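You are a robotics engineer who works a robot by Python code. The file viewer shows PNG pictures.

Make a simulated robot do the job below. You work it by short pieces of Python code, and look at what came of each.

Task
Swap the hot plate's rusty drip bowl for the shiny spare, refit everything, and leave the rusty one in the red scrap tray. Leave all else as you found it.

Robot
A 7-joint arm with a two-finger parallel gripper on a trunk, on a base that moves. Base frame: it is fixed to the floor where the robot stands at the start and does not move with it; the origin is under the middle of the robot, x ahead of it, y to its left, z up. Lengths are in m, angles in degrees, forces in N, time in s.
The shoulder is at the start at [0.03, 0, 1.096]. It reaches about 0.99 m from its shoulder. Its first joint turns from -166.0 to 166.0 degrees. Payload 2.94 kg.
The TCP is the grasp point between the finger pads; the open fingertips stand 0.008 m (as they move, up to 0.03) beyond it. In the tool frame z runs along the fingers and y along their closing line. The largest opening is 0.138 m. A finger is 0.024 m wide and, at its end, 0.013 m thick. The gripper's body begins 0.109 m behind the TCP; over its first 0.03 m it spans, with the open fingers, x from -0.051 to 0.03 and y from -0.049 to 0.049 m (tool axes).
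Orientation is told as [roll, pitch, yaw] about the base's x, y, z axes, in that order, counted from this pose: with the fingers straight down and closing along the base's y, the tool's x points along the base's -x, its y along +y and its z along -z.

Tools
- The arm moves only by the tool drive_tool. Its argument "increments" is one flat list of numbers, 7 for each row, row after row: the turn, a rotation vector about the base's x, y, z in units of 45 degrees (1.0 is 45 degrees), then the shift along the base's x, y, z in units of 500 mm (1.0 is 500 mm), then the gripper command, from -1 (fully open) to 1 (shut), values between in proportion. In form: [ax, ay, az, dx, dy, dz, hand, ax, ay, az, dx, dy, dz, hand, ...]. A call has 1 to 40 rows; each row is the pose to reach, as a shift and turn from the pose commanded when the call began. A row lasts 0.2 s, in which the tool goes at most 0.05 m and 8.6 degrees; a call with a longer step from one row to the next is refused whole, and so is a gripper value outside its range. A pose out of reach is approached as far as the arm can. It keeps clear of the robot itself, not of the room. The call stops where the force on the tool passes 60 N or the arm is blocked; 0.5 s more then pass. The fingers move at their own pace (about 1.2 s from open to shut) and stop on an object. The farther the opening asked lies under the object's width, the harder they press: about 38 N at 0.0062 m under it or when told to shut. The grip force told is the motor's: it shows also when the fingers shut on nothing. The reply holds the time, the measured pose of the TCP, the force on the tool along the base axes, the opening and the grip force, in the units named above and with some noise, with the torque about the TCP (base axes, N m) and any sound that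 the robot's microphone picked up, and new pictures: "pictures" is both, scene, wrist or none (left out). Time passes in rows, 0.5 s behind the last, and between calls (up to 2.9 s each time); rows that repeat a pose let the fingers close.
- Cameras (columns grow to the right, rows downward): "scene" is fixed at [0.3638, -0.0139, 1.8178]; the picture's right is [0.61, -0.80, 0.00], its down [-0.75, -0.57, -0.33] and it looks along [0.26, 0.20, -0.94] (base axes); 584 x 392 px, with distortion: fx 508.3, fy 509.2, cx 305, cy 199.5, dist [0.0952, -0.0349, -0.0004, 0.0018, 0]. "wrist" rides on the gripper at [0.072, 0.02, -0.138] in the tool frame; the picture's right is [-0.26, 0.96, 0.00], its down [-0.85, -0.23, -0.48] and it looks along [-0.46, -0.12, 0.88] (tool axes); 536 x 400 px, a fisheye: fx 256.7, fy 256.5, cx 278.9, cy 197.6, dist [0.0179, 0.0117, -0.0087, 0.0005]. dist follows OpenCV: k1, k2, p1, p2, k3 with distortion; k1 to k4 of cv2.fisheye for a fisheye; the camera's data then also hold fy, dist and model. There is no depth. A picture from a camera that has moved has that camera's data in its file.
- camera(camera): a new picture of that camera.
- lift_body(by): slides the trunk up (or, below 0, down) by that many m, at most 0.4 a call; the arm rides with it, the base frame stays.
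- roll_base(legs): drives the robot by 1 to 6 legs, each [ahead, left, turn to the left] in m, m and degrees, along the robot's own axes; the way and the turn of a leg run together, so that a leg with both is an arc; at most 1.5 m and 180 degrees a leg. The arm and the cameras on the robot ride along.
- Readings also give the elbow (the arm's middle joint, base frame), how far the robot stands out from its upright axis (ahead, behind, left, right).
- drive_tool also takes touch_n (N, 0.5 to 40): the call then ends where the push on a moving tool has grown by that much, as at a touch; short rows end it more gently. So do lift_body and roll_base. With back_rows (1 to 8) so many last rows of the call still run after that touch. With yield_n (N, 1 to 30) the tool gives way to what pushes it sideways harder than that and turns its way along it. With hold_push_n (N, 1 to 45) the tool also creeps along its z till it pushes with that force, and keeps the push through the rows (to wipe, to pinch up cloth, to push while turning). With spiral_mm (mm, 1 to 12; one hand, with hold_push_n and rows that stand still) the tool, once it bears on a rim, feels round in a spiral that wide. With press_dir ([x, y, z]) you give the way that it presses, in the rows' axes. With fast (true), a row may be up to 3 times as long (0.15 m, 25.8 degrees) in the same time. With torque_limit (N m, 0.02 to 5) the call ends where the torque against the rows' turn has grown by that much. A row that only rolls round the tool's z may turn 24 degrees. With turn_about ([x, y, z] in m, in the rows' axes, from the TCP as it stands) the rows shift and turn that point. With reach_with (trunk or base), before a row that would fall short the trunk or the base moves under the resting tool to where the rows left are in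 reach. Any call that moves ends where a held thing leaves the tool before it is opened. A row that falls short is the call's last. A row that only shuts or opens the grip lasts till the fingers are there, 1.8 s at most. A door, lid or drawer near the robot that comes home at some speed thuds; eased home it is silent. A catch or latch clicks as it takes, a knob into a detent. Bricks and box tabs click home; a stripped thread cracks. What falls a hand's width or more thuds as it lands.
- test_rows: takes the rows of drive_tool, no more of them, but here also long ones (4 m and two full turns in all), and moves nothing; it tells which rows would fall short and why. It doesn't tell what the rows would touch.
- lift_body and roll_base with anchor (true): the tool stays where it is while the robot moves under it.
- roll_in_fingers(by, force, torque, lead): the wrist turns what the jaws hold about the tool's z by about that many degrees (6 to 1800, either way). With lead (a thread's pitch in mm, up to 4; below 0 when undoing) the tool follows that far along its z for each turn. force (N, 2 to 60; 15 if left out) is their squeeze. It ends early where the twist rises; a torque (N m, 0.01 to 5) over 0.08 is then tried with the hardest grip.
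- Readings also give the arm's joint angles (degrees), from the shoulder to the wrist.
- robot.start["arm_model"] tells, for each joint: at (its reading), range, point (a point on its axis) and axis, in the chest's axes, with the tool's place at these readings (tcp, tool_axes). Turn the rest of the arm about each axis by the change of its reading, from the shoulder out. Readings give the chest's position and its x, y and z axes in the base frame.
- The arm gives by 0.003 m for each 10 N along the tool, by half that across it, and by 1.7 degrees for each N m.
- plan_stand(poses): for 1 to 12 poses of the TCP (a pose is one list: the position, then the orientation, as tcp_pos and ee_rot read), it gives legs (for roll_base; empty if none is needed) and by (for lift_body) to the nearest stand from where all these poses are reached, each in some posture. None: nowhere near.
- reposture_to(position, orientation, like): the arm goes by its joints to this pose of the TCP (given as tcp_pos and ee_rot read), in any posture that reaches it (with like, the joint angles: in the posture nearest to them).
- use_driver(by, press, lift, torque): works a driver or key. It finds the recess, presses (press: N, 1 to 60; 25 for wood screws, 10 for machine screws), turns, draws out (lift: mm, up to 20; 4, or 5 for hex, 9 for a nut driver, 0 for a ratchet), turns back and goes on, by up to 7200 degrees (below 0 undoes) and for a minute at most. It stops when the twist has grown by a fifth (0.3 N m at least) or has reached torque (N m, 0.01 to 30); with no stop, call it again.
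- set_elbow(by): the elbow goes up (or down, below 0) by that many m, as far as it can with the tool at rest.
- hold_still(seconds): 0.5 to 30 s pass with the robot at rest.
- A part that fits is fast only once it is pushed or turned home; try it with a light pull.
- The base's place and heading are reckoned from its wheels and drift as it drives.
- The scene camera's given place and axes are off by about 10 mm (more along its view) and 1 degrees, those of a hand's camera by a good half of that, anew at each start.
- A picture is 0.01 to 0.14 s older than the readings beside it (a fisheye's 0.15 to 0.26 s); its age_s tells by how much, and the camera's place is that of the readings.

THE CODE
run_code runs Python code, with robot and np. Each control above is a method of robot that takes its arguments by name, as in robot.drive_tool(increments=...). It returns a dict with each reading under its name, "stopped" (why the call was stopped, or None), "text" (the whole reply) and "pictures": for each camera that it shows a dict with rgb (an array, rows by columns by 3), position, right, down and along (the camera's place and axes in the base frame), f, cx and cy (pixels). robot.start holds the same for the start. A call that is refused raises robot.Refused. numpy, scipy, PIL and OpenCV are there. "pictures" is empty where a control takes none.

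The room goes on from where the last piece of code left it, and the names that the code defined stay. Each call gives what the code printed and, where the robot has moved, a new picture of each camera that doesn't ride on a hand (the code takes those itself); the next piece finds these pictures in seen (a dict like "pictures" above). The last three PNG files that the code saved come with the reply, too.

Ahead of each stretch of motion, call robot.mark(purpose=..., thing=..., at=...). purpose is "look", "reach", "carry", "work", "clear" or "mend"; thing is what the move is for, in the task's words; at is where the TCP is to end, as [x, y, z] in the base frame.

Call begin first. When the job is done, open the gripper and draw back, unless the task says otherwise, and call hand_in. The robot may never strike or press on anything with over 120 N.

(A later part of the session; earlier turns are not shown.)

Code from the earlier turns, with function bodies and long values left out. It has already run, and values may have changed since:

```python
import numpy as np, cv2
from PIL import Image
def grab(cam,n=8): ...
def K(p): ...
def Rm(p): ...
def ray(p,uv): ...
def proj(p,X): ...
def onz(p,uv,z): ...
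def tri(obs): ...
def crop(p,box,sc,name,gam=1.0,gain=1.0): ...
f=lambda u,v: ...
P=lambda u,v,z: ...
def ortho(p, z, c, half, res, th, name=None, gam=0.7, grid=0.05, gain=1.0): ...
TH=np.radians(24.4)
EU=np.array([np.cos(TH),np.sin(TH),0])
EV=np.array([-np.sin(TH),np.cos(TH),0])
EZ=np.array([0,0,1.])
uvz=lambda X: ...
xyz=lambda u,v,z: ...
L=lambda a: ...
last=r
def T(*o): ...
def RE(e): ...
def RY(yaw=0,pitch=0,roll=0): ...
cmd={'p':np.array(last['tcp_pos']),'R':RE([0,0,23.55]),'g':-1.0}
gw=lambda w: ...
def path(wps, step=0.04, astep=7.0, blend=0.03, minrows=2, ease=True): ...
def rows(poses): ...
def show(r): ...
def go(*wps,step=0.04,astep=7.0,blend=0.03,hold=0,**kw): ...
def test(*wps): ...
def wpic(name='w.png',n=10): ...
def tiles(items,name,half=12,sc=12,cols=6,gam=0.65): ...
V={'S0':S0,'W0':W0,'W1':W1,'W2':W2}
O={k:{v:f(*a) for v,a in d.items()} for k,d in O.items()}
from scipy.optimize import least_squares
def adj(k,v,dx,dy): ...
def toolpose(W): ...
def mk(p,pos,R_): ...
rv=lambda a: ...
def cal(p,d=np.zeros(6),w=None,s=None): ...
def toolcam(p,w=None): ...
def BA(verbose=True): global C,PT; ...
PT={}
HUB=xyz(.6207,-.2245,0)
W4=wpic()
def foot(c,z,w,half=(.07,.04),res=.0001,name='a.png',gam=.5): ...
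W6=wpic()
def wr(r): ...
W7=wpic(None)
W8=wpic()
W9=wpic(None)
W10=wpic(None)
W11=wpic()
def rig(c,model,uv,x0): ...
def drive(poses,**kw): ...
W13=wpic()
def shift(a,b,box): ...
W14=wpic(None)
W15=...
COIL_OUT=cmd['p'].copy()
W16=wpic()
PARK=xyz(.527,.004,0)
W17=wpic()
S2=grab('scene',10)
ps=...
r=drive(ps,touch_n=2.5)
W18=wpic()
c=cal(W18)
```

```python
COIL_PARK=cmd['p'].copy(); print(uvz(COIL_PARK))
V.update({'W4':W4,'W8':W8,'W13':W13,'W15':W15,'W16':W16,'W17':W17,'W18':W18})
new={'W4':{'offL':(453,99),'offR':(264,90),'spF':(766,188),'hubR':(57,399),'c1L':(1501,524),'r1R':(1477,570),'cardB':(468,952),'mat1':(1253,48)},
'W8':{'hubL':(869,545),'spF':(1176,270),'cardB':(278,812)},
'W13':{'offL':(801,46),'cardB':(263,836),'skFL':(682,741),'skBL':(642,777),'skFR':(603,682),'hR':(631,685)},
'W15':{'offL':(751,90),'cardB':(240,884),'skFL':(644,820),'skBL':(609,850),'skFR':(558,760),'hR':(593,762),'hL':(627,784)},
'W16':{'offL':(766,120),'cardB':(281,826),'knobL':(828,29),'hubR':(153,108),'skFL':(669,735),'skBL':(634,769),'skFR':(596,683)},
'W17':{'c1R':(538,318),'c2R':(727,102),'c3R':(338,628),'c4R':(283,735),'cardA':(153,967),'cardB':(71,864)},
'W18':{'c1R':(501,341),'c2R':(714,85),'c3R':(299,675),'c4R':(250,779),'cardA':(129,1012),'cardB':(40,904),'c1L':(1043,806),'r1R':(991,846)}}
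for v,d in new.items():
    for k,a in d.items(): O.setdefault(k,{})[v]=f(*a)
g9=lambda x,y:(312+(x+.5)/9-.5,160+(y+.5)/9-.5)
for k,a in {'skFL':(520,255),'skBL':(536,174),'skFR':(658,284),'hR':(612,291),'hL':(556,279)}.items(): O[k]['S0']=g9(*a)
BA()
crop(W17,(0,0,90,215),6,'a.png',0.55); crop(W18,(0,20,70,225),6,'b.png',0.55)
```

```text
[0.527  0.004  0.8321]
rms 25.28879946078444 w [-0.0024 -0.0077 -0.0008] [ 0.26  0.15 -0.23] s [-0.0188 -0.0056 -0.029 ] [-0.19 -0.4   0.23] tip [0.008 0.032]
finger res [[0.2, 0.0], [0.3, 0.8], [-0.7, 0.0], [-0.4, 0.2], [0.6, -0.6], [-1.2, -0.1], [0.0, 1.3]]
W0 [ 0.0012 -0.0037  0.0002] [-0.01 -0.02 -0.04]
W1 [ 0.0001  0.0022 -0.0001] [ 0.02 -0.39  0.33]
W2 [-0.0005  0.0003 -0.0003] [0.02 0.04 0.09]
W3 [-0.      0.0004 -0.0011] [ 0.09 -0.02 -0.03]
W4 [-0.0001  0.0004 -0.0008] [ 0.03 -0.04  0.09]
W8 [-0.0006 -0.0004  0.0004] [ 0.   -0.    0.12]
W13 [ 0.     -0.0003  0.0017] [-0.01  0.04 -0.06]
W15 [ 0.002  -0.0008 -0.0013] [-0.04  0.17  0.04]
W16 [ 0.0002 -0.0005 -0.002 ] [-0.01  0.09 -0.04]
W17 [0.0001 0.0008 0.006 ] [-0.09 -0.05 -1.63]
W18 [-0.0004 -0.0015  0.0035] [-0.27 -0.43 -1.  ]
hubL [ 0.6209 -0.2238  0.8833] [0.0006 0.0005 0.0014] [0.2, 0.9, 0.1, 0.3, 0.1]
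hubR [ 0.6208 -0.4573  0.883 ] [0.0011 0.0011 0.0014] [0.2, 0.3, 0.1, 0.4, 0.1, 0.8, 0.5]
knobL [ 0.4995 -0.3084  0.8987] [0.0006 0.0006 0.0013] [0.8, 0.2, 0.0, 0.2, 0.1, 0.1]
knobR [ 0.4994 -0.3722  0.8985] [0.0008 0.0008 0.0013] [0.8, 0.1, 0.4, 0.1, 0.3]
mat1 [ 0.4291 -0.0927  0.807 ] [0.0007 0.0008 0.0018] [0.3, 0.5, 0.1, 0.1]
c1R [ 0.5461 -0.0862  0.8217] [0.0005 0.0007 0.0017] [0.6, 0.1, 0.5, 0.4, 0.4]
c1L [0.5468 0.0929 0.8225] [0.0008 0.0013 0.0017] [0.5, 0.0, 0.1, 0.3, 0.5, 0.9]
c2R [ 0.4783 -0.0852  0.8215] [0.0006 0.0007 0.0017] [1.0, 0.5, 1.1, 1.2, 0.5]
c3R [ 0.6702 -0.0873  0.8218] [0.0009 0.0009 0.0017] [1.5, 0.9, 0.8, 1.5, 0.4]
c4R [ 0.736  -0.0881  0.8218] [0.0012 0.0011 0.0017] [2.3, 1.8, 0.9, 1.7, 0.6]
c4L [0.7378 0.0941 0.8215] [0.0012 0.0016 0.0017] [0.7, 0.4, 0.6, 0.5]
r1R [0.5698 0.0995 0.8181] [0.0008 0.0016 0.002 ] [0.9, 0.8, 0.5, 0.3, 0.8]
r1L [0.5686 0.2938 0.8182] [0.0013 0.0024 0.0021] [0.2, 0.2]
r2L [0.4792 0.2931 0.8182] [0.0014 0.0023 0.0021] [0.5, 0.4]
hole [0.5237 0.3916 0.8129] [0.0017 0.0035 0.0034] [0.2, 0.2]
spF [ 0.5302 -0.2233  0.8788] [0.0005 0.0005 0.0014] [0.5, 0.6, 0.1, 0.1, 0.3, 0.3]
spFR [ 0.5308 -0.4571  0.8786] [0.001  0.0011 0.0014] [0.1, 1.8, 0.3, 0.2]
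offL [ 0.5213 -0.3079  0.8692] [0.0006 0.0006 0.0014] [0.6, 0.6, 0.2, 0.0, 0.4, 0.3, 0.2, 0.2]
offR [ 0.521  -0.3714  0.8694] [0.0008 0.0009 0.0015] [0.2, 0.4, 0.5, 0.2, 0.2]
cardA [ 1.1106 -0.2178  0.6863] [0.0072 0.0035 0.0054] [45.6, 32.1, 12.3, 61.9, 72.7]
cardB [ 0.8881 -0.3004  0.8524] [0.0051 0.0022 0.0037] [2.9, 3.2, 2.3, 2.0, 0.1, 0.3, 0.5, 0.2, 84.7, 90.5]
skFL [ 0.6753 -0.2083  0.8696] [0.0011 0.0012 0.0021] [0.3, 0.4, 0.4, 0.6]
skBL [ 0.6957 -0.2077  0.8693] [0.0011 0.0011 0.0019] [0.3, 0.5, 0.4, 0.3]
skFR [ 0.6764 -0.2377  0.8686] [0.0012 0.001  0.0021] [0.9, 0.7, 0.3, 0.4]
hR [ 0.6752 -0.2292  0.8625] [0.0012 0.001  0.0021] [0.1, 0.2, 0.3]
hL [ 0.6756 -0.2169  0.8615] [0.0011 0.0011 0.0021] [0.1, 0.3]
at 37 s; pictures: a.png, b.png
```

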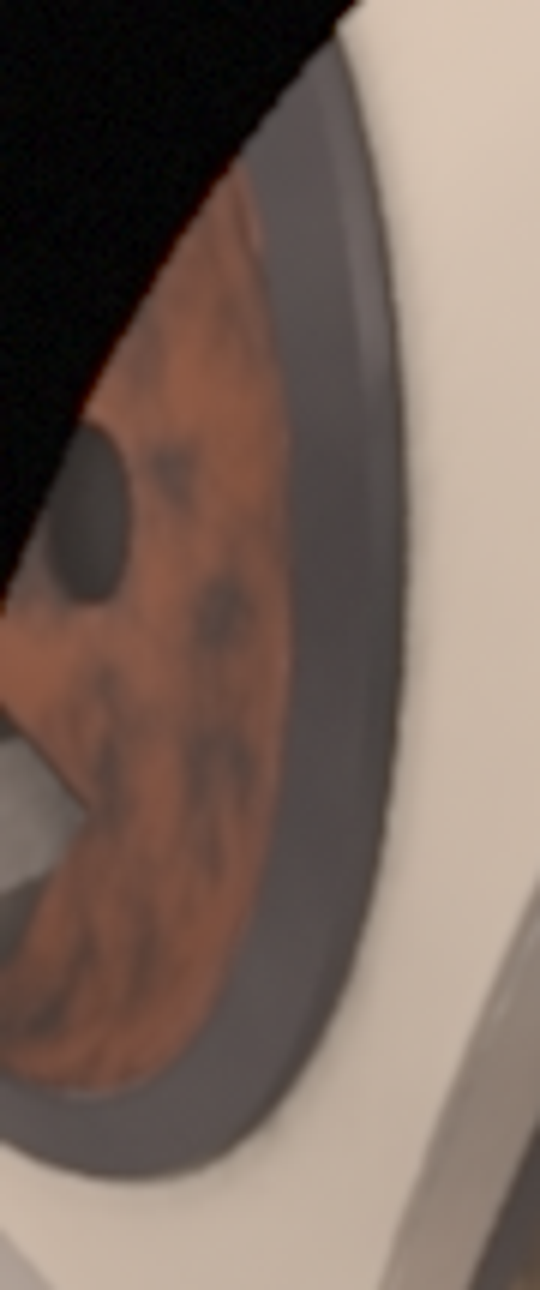

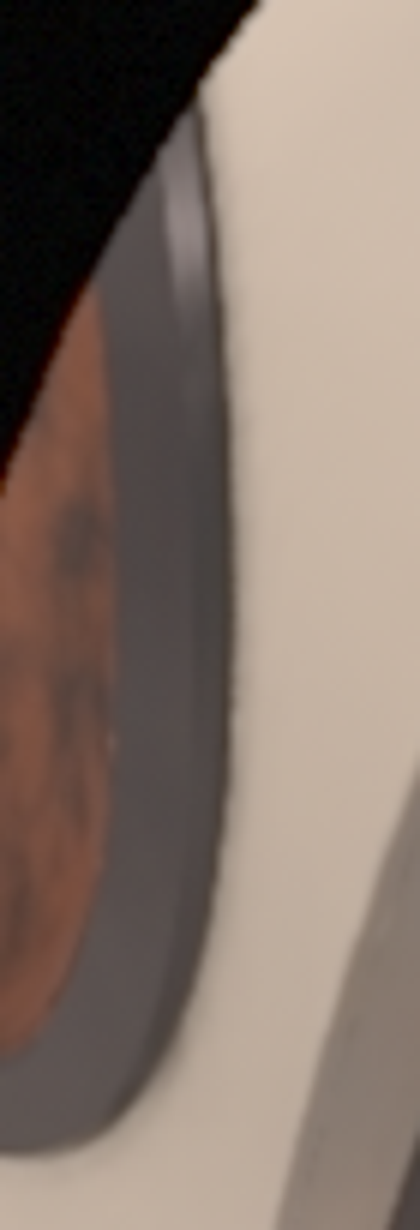

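```python
for v in ('W17','W18'):
    for k in ('cardA','cardB'): del O[k][v]
PT.pop('cardA');PT.pop('cardB')
BA()
from scipy.ndimage import map_coordinates, gaussian_filter1d
def edgepts(c,ctr,z,r0,dr,angs,fn,sign):
    im=fn(c['rgb']); out=[]
    rs=np.linspace(r0-dr,r0+dr,81)
    for a in np.radians(angs):
        X=np.array([ctr[0],ctr[1],z])+rs[:,None]*(np.cos(a)*EU+np.sin(a)*EV); uv=proj(c,X)
        if uv.min()<1 or uv[:,0].max()>im.shape[1]-2 or uv[:,1].max()>im.shape[0]-2: continue
        g=gaussian_filter1d(map_coordinates(im,[uv[:,1],uv[:,0]],order=1),3,order=1)*sign; i=np.argmax(g)
        if 3<i<77: out.append((uv[i],g[i]))
    if not out: return np.zeros((0,2))
    m=np.median([o[1] for o in out]); return np.array([o[0] for o in out if o[1]>.4*m])
def circ(c,uv,z):
    X=onz(c,uv,z)[:,:2]; A=np.c_[2*X,np.ones(len(X))]; q=np.linalg.lstsq(A,(X**2).sum(1),rcond=None)[0]
    s=least_squares(lambda x:np.linalg.norm(X-x[:2],axis=1)-x[2],[q[0],q[1],np.sqrt(q[2]+q[0]**2+q[1]**2)],loss='cauchy',f_scale=.0004)
    return uvz([*s.x[:2],z]),round(s.x[2],4),round(float(np.median(abs(s.fun))),5),len(X)
gray=lambda im:im.mean(2); red=lambda im:(im[...,0]-im[...,2])/(im.sum(2)+20)
C['S2']=cal(S2)
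for v in ('S2','W1','W2','W3','W4','W8','W13','W15','W16','W17','W18'):
    c=C[v]; o=edgepts(c,HUB,.873,.094,.008,np.arange(0,360,3),gray,1); i=edgepts(c,HUB,.875,.079,.005,np.arange(0,360,3),red,-1)
    print(v,circ(c,o,.873),circ(c,i,.875))
```

```text
rms 0.7522444570149508 w [-0.0016 -0.0063 -0.0004] [ 0.7  -0.14 -0.16] s [-0.0012  0.0037 -0.021 ] [-0.7   0.73 -0.04] tip [0.008  0.0319]
finger res [[0.3, -0.1], [0.4, 0.5], [-0.6, 0.3], [-0.4, 0.5], [0.5, -0.7], [-1.3, -0.1], [0.0, 1.2]]
W0 [-0.0004 -0.0025  0.0002] [-0.02 -0.02 -0.14]
W1 [ 0.0001  0.0039 -0.    ] [ 0.03 -0.05  0.16]
W2 [-0.0008  0.0005 -0.0001] [ 0.08  0.07 -0.01]
W3 [-0.      0.0004 -0.0012] [ 0.1   0.03 -0.09]
W4 [-0.      0.0002 -0.0011] [-0.06 -0.07  0.01]
W8 [-0.0006 -0.0003  0.0009] [ 0.   -0.03  0.1 ]
W13 [-0.0001 -0.0003  0.0027] [-0.    0.01 -0.05]
W15 [ 0.002  -0.0007 -0.0002] [-0.02 -0.01  0.06]
W16 [ 0.     -0.0005 -0.0011] [-0.03  0.1  -0.03]
W17 [-0.0002  0.0003  0.0014] [-0.   -0.06 -0.05]
W18 [ 0.0005 -0.0012 -0.    ] [-0.   -0.1  -0.05]
hubL [ 0.6208 -0.2237  0.8841] [0.0006 0.0005 0.0013] [0.2, 0.7, 0.1, 0.3, 0.1]
hubR [ 0.6204 -0.4578  0.884 ] [0.0011 0.001  0.0013] [0.3, 0.2, 0.0, 0.3, 0.2, 0.6, 0.1]
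knobL [ 0.4992 -0.3083  0.8985] [0.0006 0.0006 0.0012] [0.2, 0.2, 0.0, 0.1, 0.1, 0.0]
knobR [ 0.499  -0.3723  0.8985] [0.0007 0.0008 0.0012] [0.2, 0.1, 0.3, 0.0, 0.2]
mat1 [ 0.4294 -0.092   0.8032] [0.0006 0.0007 0.0015] [0.2, 0.1, 0.2, 0.1]
c1R [ 0.5476 -0.0856  0.8185] [0.0005 0.0006 0.0013] [0.2, 0.4, 0.5, 0.4, 0.3]
c1L [0.5479 0.0952 0.8181] [0.0007 0.0011 0.0013] [0.2, 0.6, 0.3, 0.3, 0.3, 0.2]
c2R [ 0.4802 -0.0857  0.8179] [0.0005 0.0006 0.0013] [0.2, 0.1, 0.1, 0.2, 0.2]
c3R [ 0.673  -0.0854  0.8177] [0.0008 0.0007 0.0013] [0.3, 0.4, 0.3, 0.3, 0.1]
c4R [ 0.7402 -0.0853  0.8175] [0.0009 0.0008 0.0013] [0.2, 0.2, 0.4, 0.2, 0.3]
c4L [0.7401 0.095  0.8181] [0.001  0.0013 0.0013] [0.1, 0.2, 0.4, 0.4]
r1R [0.5713 0.1026 0.8127] [0.0008 0.0013 0.0015] [0.3, 0.2, 0.4, 0.5, 0.1]
r1L [0.5716 0.2976 0.8129] [0.0013 0.002  0.0016] [0.2, 0.3]
r2L [0.4814 0.2978 0.8128] [0.0013 0.0019 0.0016] [0.2, 0.2]
hole [0.5269 0.3974 0.8063] [0.0016 0.0032 0.0031] [0.1, 0.1]
spF [ 0.5303 -0.2231  0.879 ] [0.0005 0.0004 0.0013] [0.6, 0.6, 0.0, 0.1, 0.1, 0.3]
spFR [ 0.5302 -0.4578  0.8791] [0.001  0.001  0.0014] [0.1, 1.7, 0.2, 0.3]
offL [ 0.5212 -0.3078  0.8693] [0.0006 0.0006 0.0014] [0.5, 0.6, 0.2, 0.0, 0.4, 0.2, 0.3, 0.2]
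offR [ 0.5207 -0.3718  0.8694] [0.0007 0.0008 0.0014] [0.2, 0.4, 0.5, 0.2, 0.1]
cardA [ 0.8699 -0.2293  0.866 ] [0.0019 0.001  0.002 ] [0.1, 0.3, 0.3]
cardB [ 0.8698 -0.2994  0.8664] [0.0017 0.001  0.0016] [0.1, 0.3, 0.1, 0.1, 0.2, 0.1, 0.1, 0.3]
skFL [ 0.6743 -0.2087  0.8728] [0.001  0.001  0.0018] [0.2, 0.5, 0.4, 0.4]
skBL [ 0.6941 -0.2084  0.8732] [0.001  0.001  0.0016] [0.3, 0.4, 0.3, 0.2]
skFR [ 0.6749 -0.2381  0.8724] [0.0011 0.0009 0.0018] [0.8, 0.7, 0.2, 0.3]
hR [ 0.6736 -0.2296  0.8664] [0.001  0.0009 0.0018] [0.2, 0.2, 0.1]
hL [ 0.674  -0.2174  0.8654] [0.001  0.0009 0.0017] [0.1, 0.1]
S2 (array([ 0.6167, -0.2224,  0.873 ]), np.float64(0.0937), 0.00018, 120) (array([ 0.6175, -0.2224,  0.875 ]), np.float64(0.0797), 0.0006, 119)
W1 (array([ 0.6198, -0.222 ,  0.873 ]), np.float64(0.0928), 0.00021, 106) (array([ 0.6201, -0.2222,  0.875 ]), np.float64(0.0793), 0.0006, 94)
W2 (array([ 0.6199, -0.2233,  0.873 ]), np.float64(0.0926), 0.00011, 104) (array([ 0.6207, -0.2235,  0.875 ]), np.float64(0.0781), 0.00022, 84)
W3 (array([ 0.6201, -0.2237,  0.873 ]), np.float64(0.0925), 0.0001, 104) (array([ 0.6203, -0.2237,  0.875 ]), np.float64(0.0776), 0.00014, 88)
W4 (array([ 0.6198, -0.2233,  0.873 ]), np.float64(0.0926), 0.00013, 101) (array([ 0.62  , -0.2233,  0.875 ]), np.float64(0.0779), 0.00019, 90)
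W8 (array([ 0.62  , -0.2247,  0.873 ]), np.float64(0.0923), 0.0001, 107) (array([ 0.6203, -0.2247,  0.875 ]), np.float64(0.0775), 0.00014, 87)
W13 (array([ 0.6198, -0.2243,  0.873 ]), np.float64(0.0925), 0.00023, 112) (array([ 0.6199, -0.2243,  0.875 ]), np.float64(0.0775), 0.00023, 80)
W15 (array([ 0.6168, -0.2236,  0.873 ]), np.float64(0.0923), 0.00035, 93) (array([ 0.618 , -0.2241,  0.875 ]), np.float64(0.0768), 0.00058, 96)
W16 (array([ 0.6168, -0.2232,  0.873 ]), np.float64(0.0929), 0.00022, 96) (array([ 0.6176, -0.2236,  0.875 ]), np.float64(0.0776), 0.00071, 86)
W17 (array([ 0.6145, -0.2195,  0.873 ]), np.float64(0.0928), 0.00021, 43) (array([ 0.6159, -0.2173,  0.875 ]), np.float64(0.0749), 0.0002, 41)
W18 (array([ 0.6131, -0.2186,  0.873 ]), np.float64(0.0921), 0.00012, 28) (array([ 0.6155, -0.2162,  0.875 ]), np.float64(0.0736), 0.00014, 23)
at 37 s; pictures: none, as the robot has not moved
```

```python
robot.mark(purpose='clear',thing="hot plate's left coil",at=L(COIL_PARK+.03*EZ))
drive([(cmd['p'],cmd['R'],-1.0)]*2)
W19=wpic(None)
r=go((COIL_PARK+.022*EZ,None,None),step=0.008)
W20=wpic('b.png')
RING0=xyz(.6168,-.2236,0); Y70=RY(70).apply([0,1,0]); GR=RING0+.0845*Y70
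robot.mark(purpose='reach',thing="trim ring",at=L(GR+.904*EZ))
r=go((PARK+.93*EZ-.01*EV,None,None),(GR+.945*EZ+.02*EV,RY(70),gw(0.028)),(GR+.918*EZ,None,None),step=0.03,blend=0.02)
TIP=0.0315
W21=wpic(); c=cal(W21); print(uvz(c['tool'][0])); foot(c,.875,last['width'])
```

```text
t 37.5 uvz [0.5272 0.0032 0.8321] rot [-0.1  0.  59.9] F [-1.1  0.7 -0.8] T [0.   0.01 0.  ] w 0.1379 gf 0.0 stop None
   > mean force: [-0.15, 0.21, -0.93]
   > joints allow a turn about the tool's z of: [310.0, -150.0]
t 38.8 uvz [0.5267 0.0043 0.8545] rot [-0.1  0.  59.9] F [-0.6  0.5 -0.4] T [-0.02 -0.02  0.01] w 0.1379 gf 0.1 stop None
   > joints allow a turn about the tool's z of: [300.0, -150.0]
t 41.7 uvz [ 0.5357 -0.1945  0.9163] rot [-0.1  0.3 69.9] F [ 0.1  0.5 -0.5] T [0.01 0.   0.04] w 0.028 gf 0.1 stop None
   > joints allow a turn about the tool's z of: [330.0, -110.0]
[ 0.5383 -0.1924  0.9169]
at 42 s; pictures: scene, b.png, w.png, a.png
```

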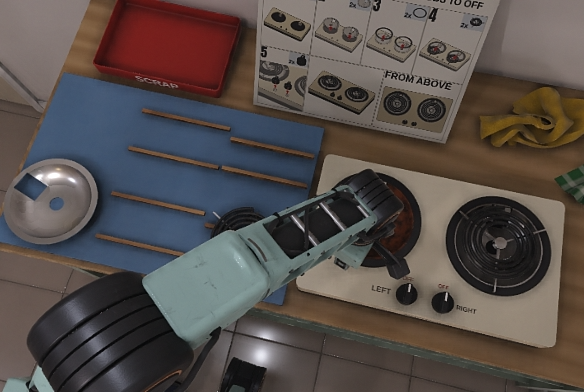

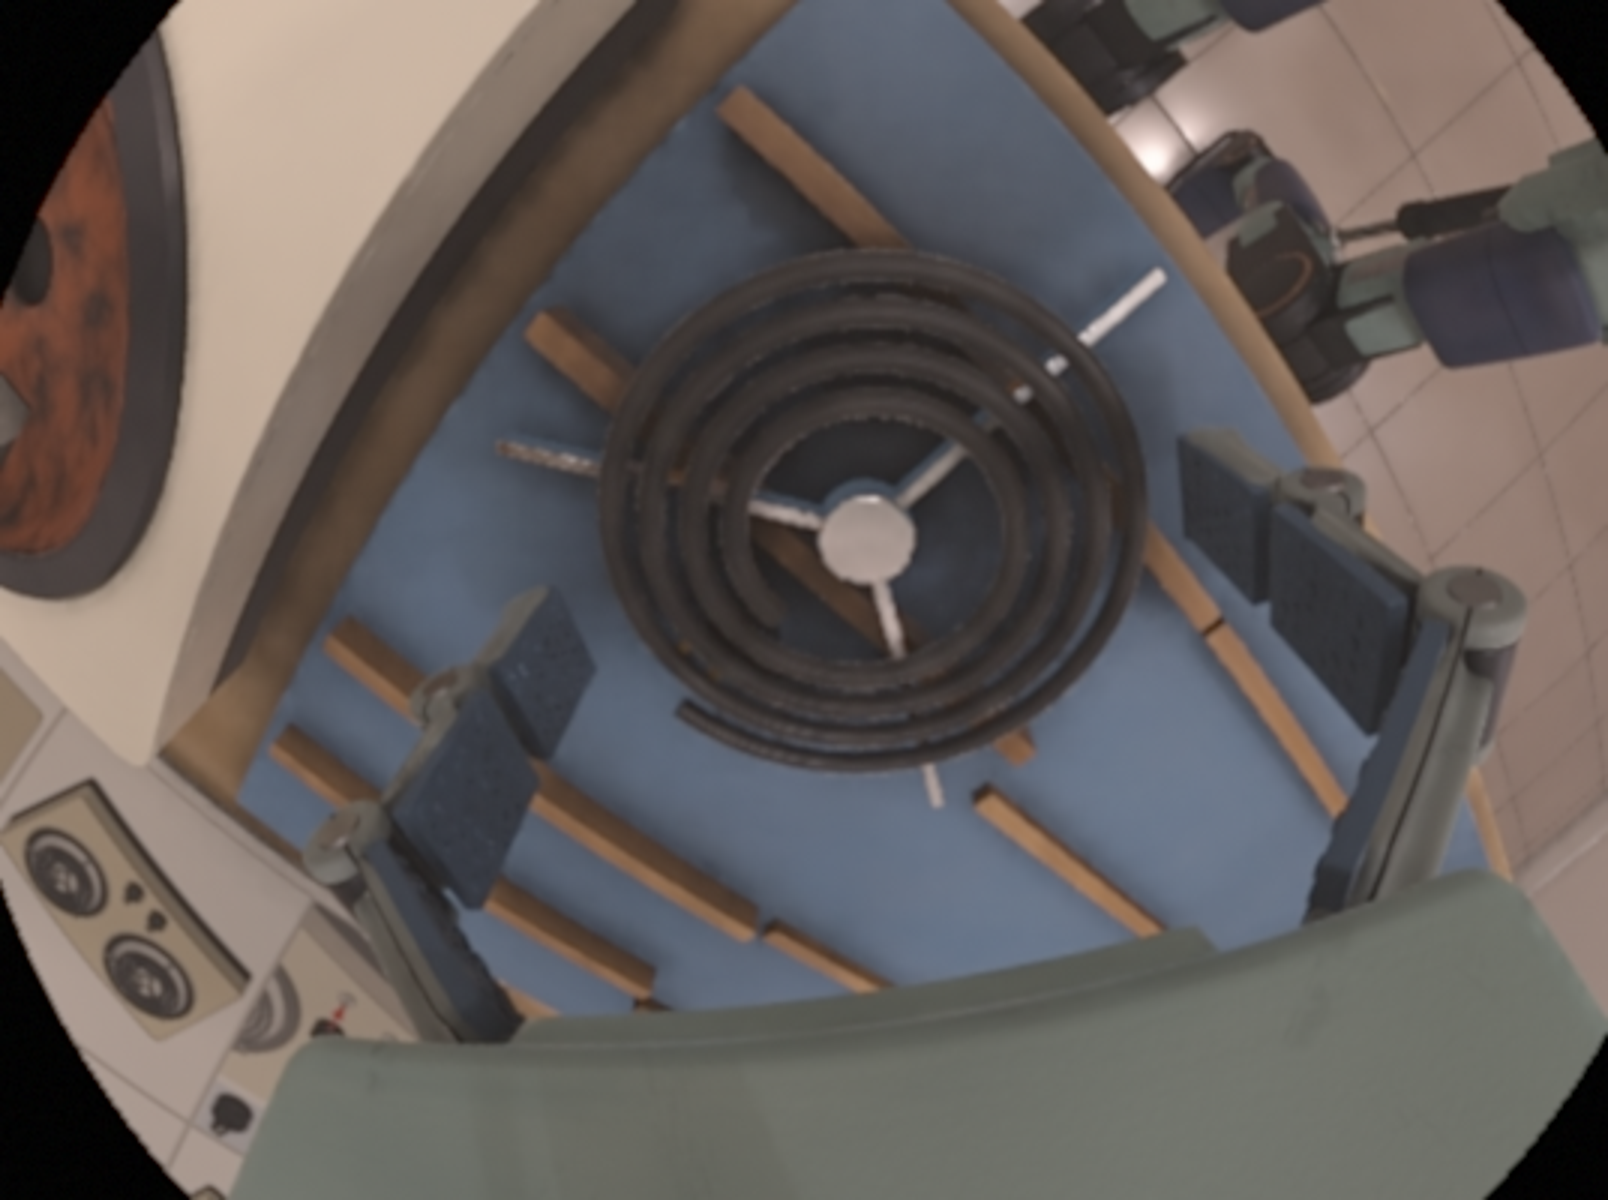

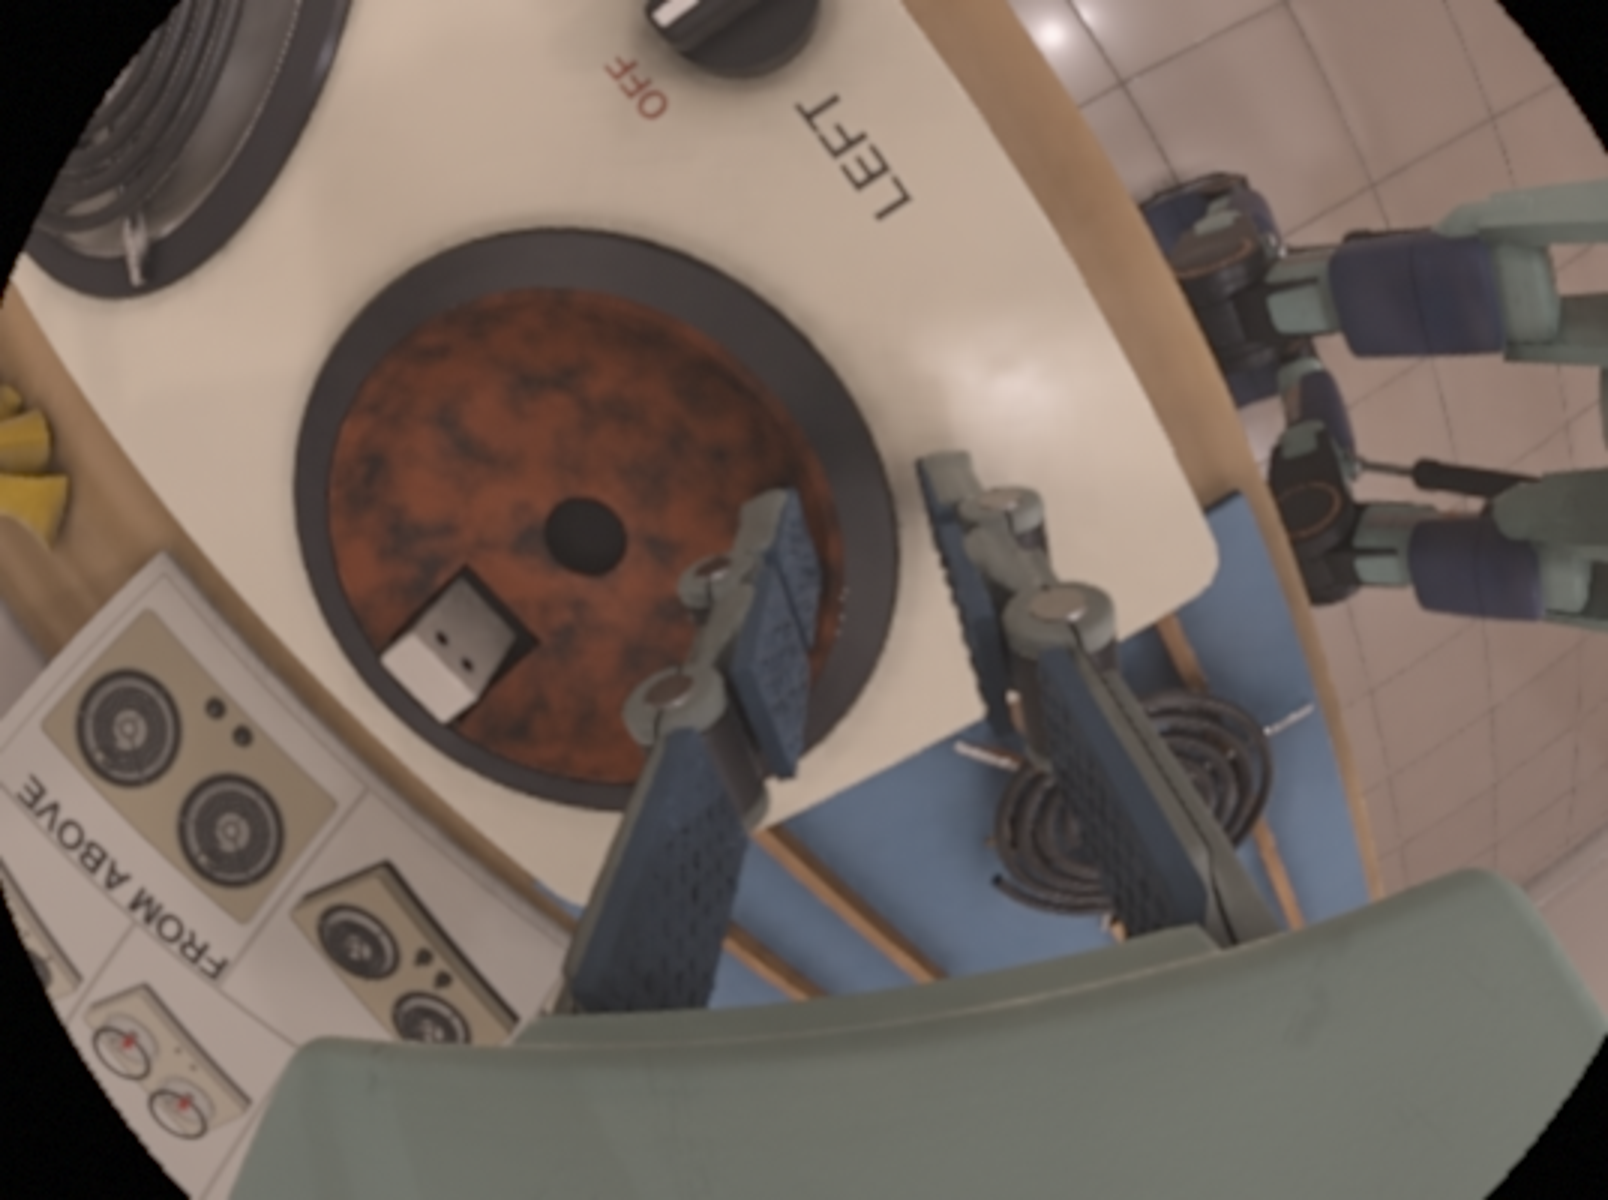

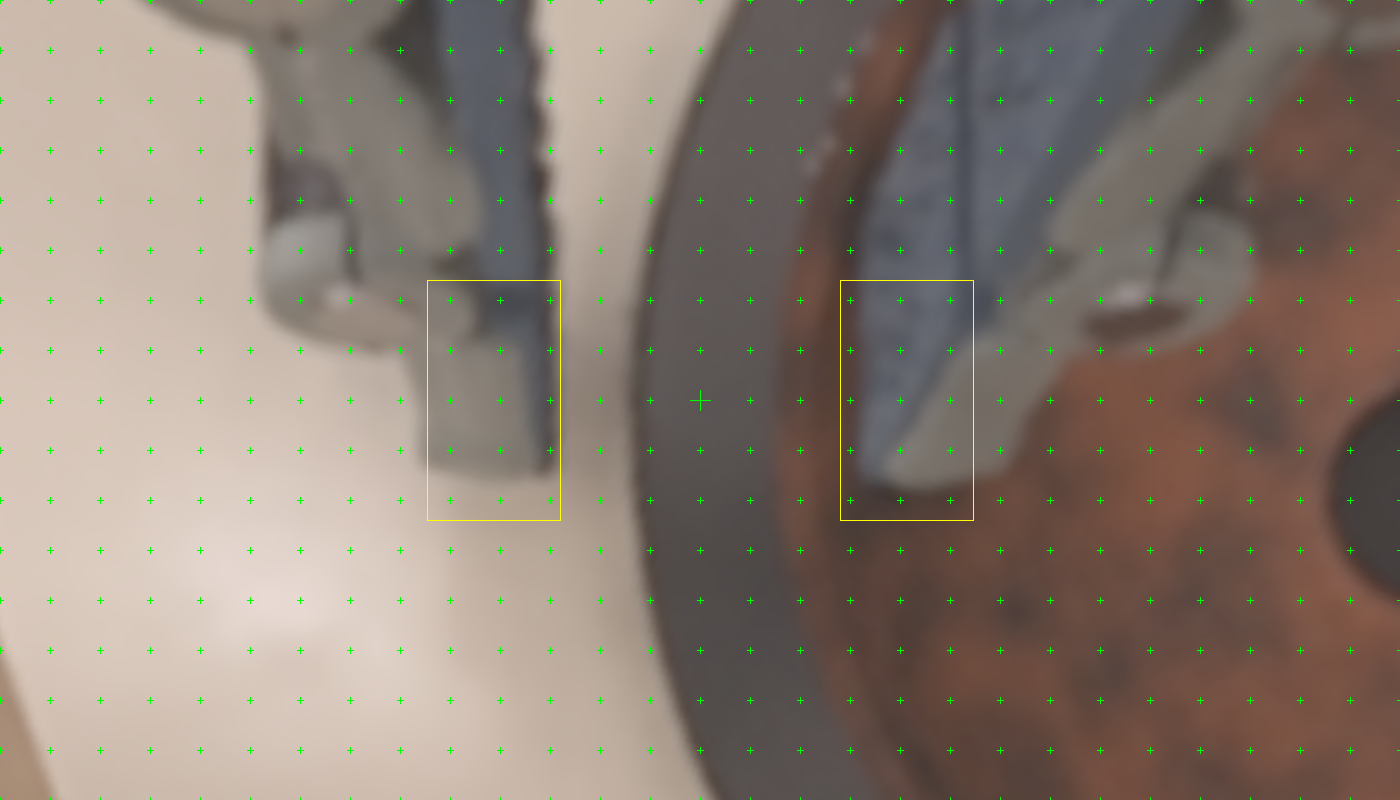

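```python
def down(p,z0,z1,dz=.0015): return [(np.array([p[0],p[1],z]),cmd['R'],cmd['g']) for z in np.arange(z0,z1-1e-6,-dz)]
GR=GR-.001*Y70
ps=path([(GR+.908*EZ,None,None)],step=0.004,ease=False)+down(GR,.9065,.896)
r=drive(ps,touch_n=2); wr(r)
W22=wpic(None); c=cal(W22); print(uvz(c['tool'][0])); foot(c,.875,last['width'])
```

```text
t 44.3 uvz [ 0.5371 -0.1956  0.9001] rot [-0.1  0.3 69.9] F [ 0.  -0.4 -0.5] T [ 0.02  0.01 -0.04] w 0.028 gf 0.1 stop stopped in row 11: the force on the tool changed by as much as was asked; the commanded pose now lies on the row's line, as far along as the tool got
   > joints allow a turn about the tool's z of: [330.0, -110.0]
   > stopped in row 11: the force on the tool changed by as much as was asked; the commanded pose now lies on the row's line, as far along as the tool got
tool F [ 0.41 -0.17  0.5 ] T [-0.019 -0.011  0.04 ] contact x,y 0.0485 -0.0492
[ 0.5389 -0.1941  0.9007]
at 44 s; pictures: scene, a.png
```

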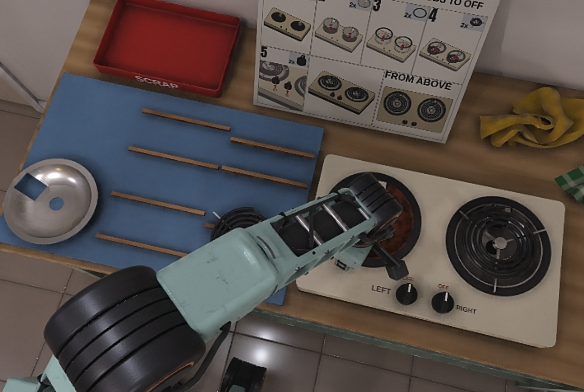

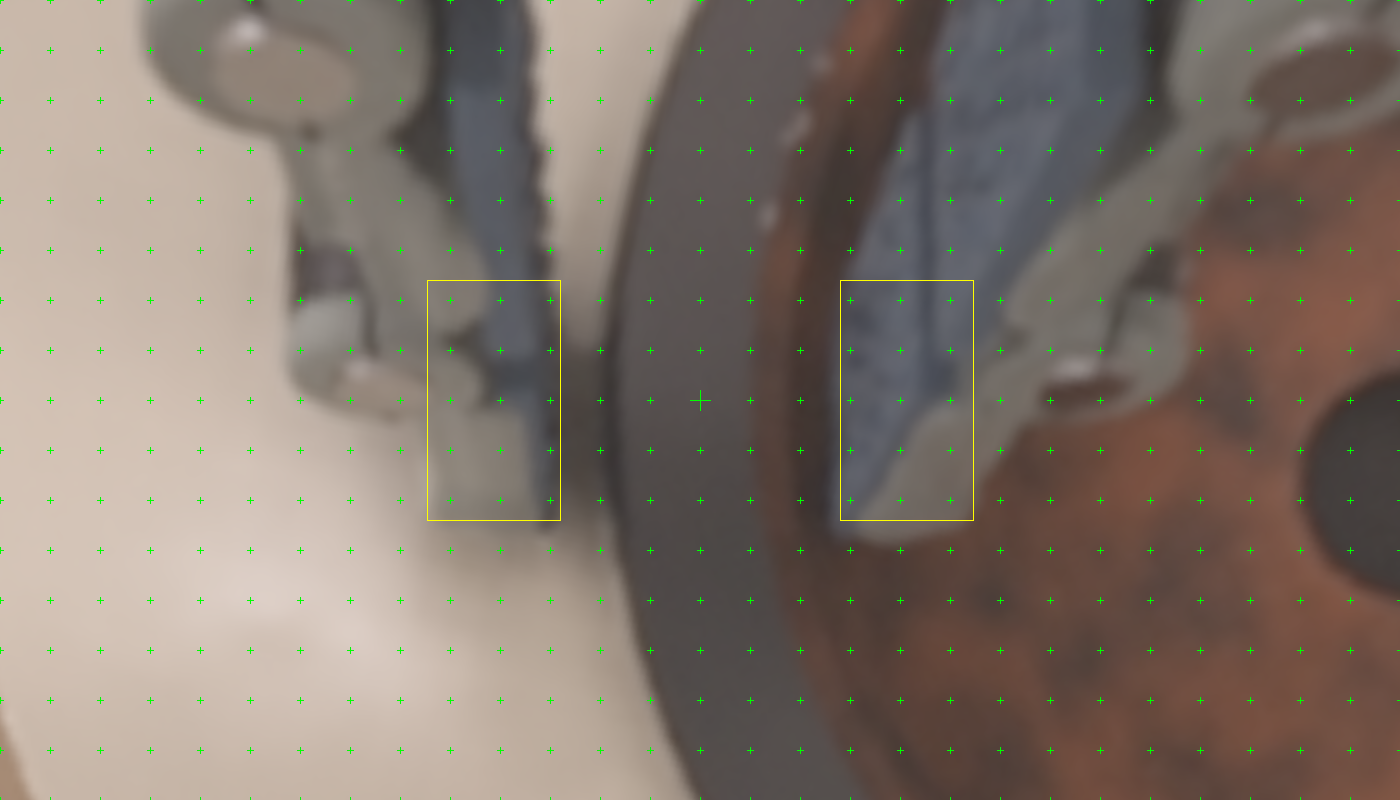

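```python
Z_TOP=cmd['p'][2]; print(Z_TOP)
p=cmd['p']+.0022*EZ
r=drive([(p,cmd['R'],cmd['g']),(p,cmd['R'],gw(.022)),(p,cmd['R'],gw(.016)),(p,cmd['R'],gw(.008)),(p,cmd['R'],gw(.008))]); wr(r)
W23=wpic(None); c=cal(W23); print(uvz(c['tool'][0])); foot(c,.875,last['width'])
```

```text
0.9001
t 45.9 uvz [ 0.5383 -0.1954  0.8998] rot [-0.1  0.3 69.9] F [ 0.9 -0.2  1.5] T [ 0.02 -0.01 -0.01] w 0.0069 gf 0.1 stop None
   > mean force: [0.13, -0.08, 0.76]
   > joints allow a turn about the tool's z of: [330.0, -110.0]
tool F [-0.12 -0.92 -1.5 ] T [ 0.001 -0.02   0.01 ] contact x,y -0.0107 0.0183
[ 0.5388 -0.1943  0.9017]
at 46 s; pictures: scene, a.png
```

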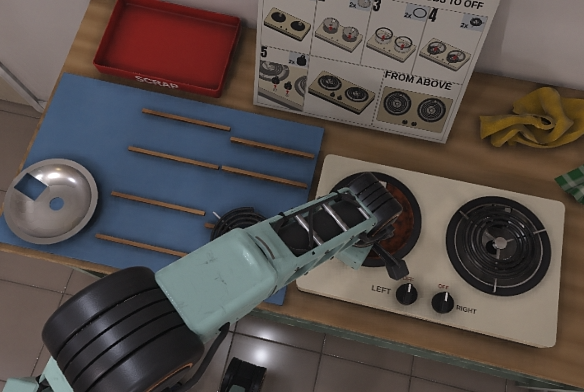

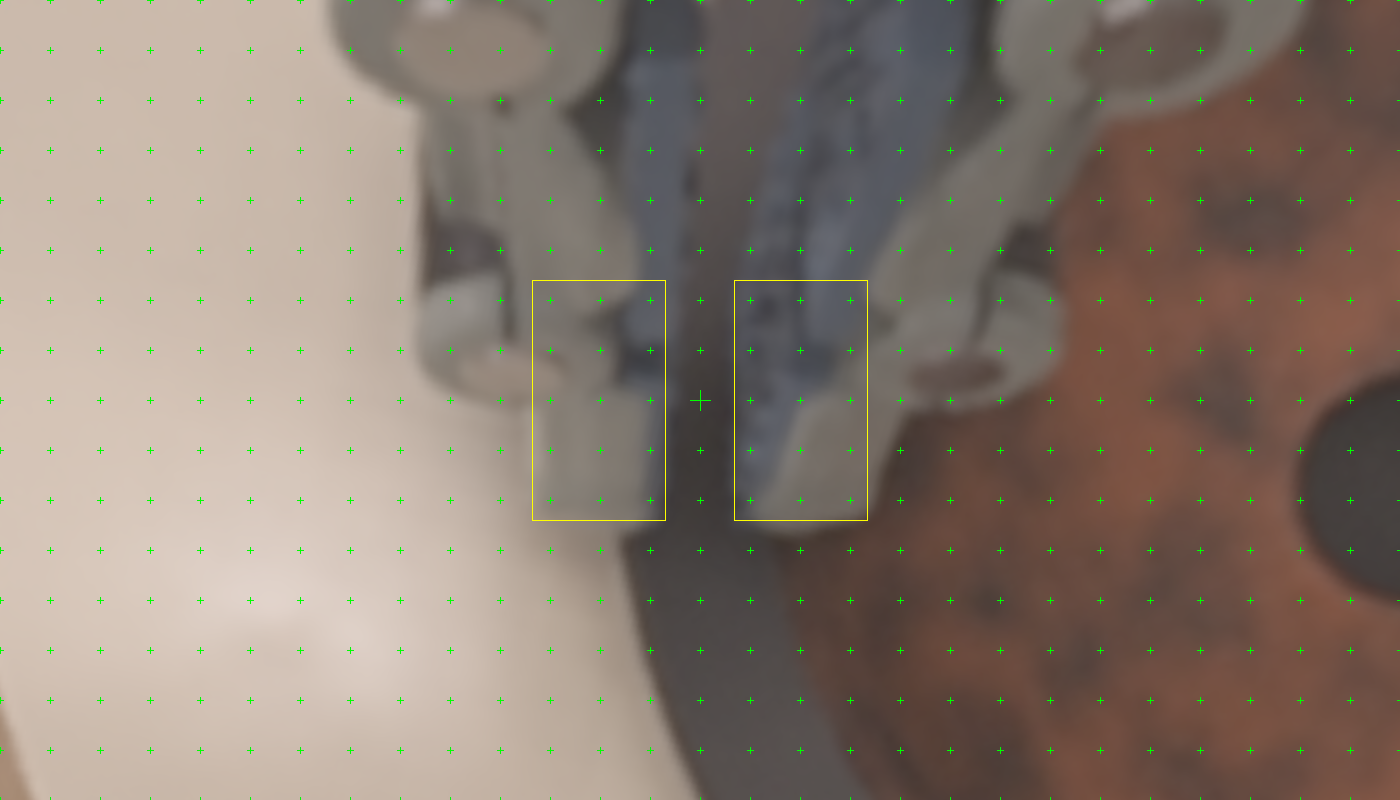

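```python
def ringfit(c,ctr,R_=.0925,z=.873,angs=np.arange(0,360,3)):
    o=edgepts(c,ctr,z,R_+.001,.007,angs,gray,1); q,r_,e,n=circ(c,o,z)
    H=c['position'][2]-z; zz=c['position'][2]-H*R_/r_; q,r_,e,n=circ(c,o,zz)
    return q,e,n
for n,W in (('21',W21),('22',W22),('23',W23),('6',W6),('7',W7),('9',W9),('10',W10),('11',W11),('14',W14),('15',W15)):
    c=cal(W); q,e,k=ringfit(c,RING0); print(n,q,e,k,'tool-ring',(uvz(c['tool'][0])-q).round(4),'cmd',uvz(W['cmd']['p']))
# wall profile at the left side of the ring
ims=[]
for v in ('W17','W18'):
    c=C[v]; d=c['position']-RING0; a0=np.arctan2(d[1],d[0])
    A,Z=np.meshgrid(a0+np.linspace(-.6,.6,800),np.linspace(.885,.860,500))
    X=RING0+np.stack([.0925*np.cos(A),.0925*np.sin(A),Z],-1); uv=proj(c,X.reshape(-1,3)).reshape(500,800,2).astype(np.float32)
    o=np.clip(cv2.remap((255*(c['rgb']*1.5/255)**.6).astype(np.float32),uv[...,0],uv[...,1],cv2.INTER_CUBIC),0,255).astype(np.uint8)
    for k in range(0,500,20): cv2.line(o,(390,k),(410 if k%100 else 440,k),(0,255,0),1)
    ims.append(o)
Image.fromarray(np.hstack(ims)).save('a.png')
# finger side profile in the plane x=+0.012
ims=[]
for W in (W21,W19):
  for s in (1,-1):
    c=toolcam(W); w=W['r']['width']
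    Y,Z=np.meshgrid(s*(w/2+np.linspace(-.005,.025,400)),np.linspace(-.025,.005,400)+(.032 if w<.1 else .008))
    uv=proj(c,np.stack([Y*0+.012,Y,Z],-1).reshape(-1,3)).reshape(400,400,2).astype(np.float32)
    ims.append(np.clip(cv2.remap((255*(c['rgb']*1.5/255)**.6).astype(np.float32),uv[...,0],uv[...,1],cv2.INTER_CUBIC),0,255).astype(np.uint8))
Image.fromarray(np.hstack(ims)).save('b.png')
```

```text
21 [ 0.6183 -0.2226  0.8734] 0.00027 110 tool-ring [-0.08    0.0302  0.0435] cmd [ 0.5374 -0.1947  0.918 ]
22 [ 0.6168 -0.2221  0.875 ] 0.0003 106 tool-ring [-0.0779  0.028   0.0257] cmd [ 0.5383 -0.195   0.9001]
23 [ 0.6171 -0.2225  0.8737] 0.00025 99 tool-ring [-0.0783  0.0282  0.028 ] cmd [ 0.5383 -0.195   0.9023]
6 [ 0.6201 -0.2229  0.8734] 0.00017 104 tool-ring [-0.0233  0.0446  0.0446] cmd [ 0.596  -0.1788  0.9182]
7 [ 0.621  -0.2236  0.8742] 0.00019 103 tool-ring [-0.0229  0.044   0.044 ] cmd [ 0.596  -0.1788  0.9182]
9 [ 0.6209 -0.2243  0.872 ] 0.00015 104 tool-ring [-0.0003 -0.0008  0.0164] cmd [ 0.6196 -0.2238  0.8875]
10 [ 0.6209 -0.2243  0.8733] 0.00016 105 tool-ring [-0.0003 -0.0008  0.0155] cmd [ 0.6196 -0.2238  0.8875]
11 [ 0.6201 -0.2219  0.8737] 0.0003 105 tool-ring [-0.0279 -0.0011  0.0153] cmd [ 0.5896 -0.2238  0.888 ]
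14 [ 0.6209 -0.2243  0.8732] 0.00028 105 tool-ring [-0.0276 -0.0008  0.0107] cmd [ 0.5905 -0.2241  0.8845]
15 [ 0.615  -0.2219  0.8732] 0.00027 92 tool-ring [-0.0441 -0.0011  0.0117] cmd [ 0.5705 -0.224   0.8855]
at 46 s; pictures: a.png, b.png
```

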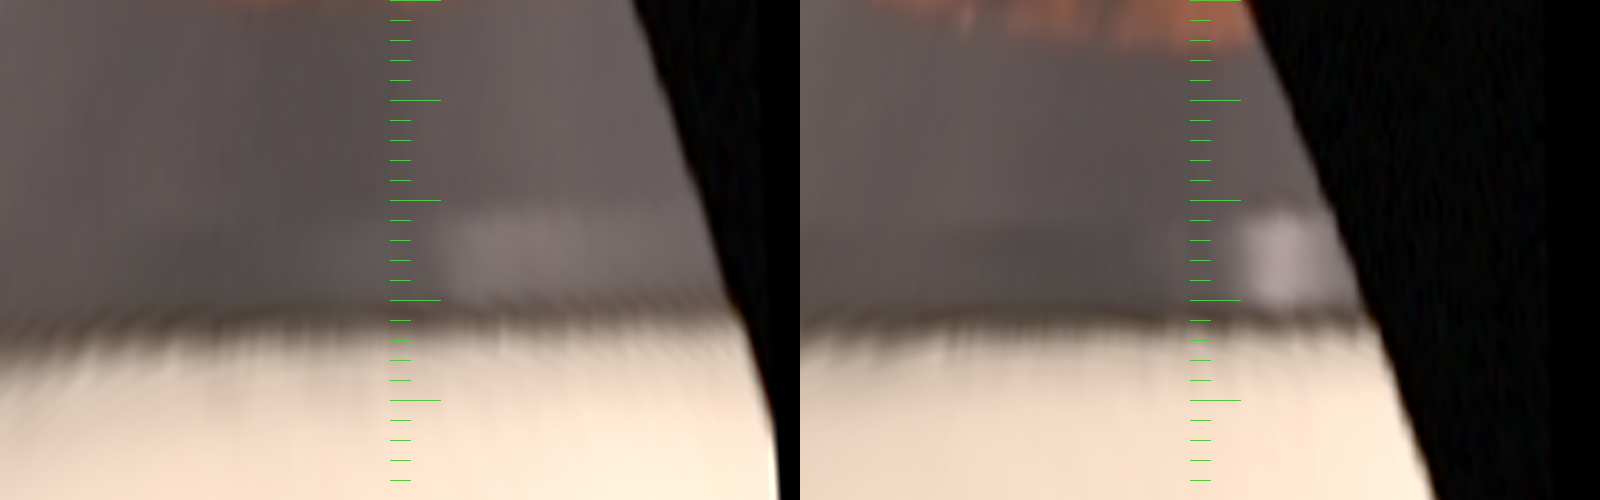

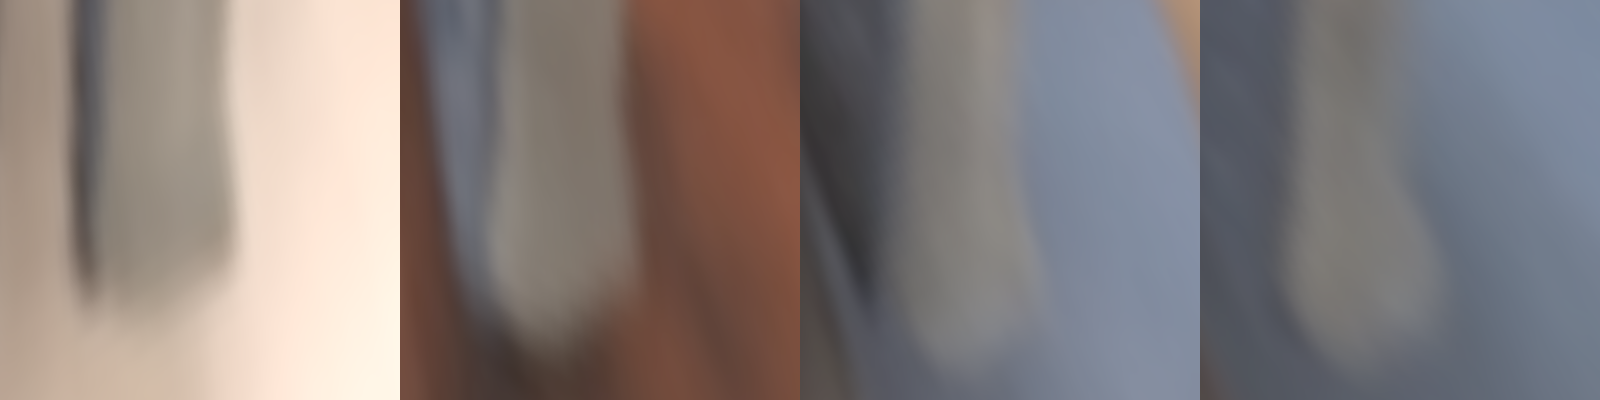

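```python
GR=GR-.0015*Y70
robot.mark(purpose='mend',thing="trim ring (grip anew)",at=L(GR+.8997*EZ))
p=GR+.903*EZ
r=drive([(p,cmd['R'],gw(.029))]*2+[(GR+z*EZ,cmd['R'],gw(.029)) for z in (.9015,.9003,.8996,.8996,.8996)]); wr(r)
p=cmd['p']
r=drive([(p,cmd['R'],gw(.022)),(p,cmd['R'],gw(.016)),(p,cmd['R'],gw(.008)),(p,cmd['R'],gw(.008))]); wr(r)
W24=wpic(None); c=cal(W24); print(uvz(c['tool'][0])); foot(c,.875,last['width']); print(uvz(c['tool'][0])-ringfit(c,RING0)[0])
```

```text
t 47.4 uvz [ 0.5399 -0.1955  0.8992] rot [-0.1  0.3 69.9] F [ 0.1 -0.8  1.9] T [ 0.06  0.06 -0.02] w 0.0288 gf 0.0 stop None
   > mean force: [-0.1, 0.13, 2.95]
   > joints allow a turn about the tool's z of: [330.0, -110.0]
tool F [ 0.74 -0.35 -1.9 ] T [-0.078 -0.036  0.02 ] contact x,y -0.0312 0.0468
t 49.3 uvz [ 0.5404 -0.196   0.9016] rot [-0.2  0.2 69.8] F [-0.7  0.9  6.8] T [ 0.    0.   -0.01] w 0.0052 gf 0.3 stop None
   > mean force: [-0.05, 0.37, 4.44]
   > joints allow a turn about the tool's z of: [330.0, -110.0]
tool F [-0.55  0.94 -6.81] T [-0.    0.    0.01] contact x,y 0.0025 -0.0043
[ 0.5398 -0.1943  0.9024]
[-0.0786  0.0293  0.0267]
at 49 s; pictures: scene, a.png
```

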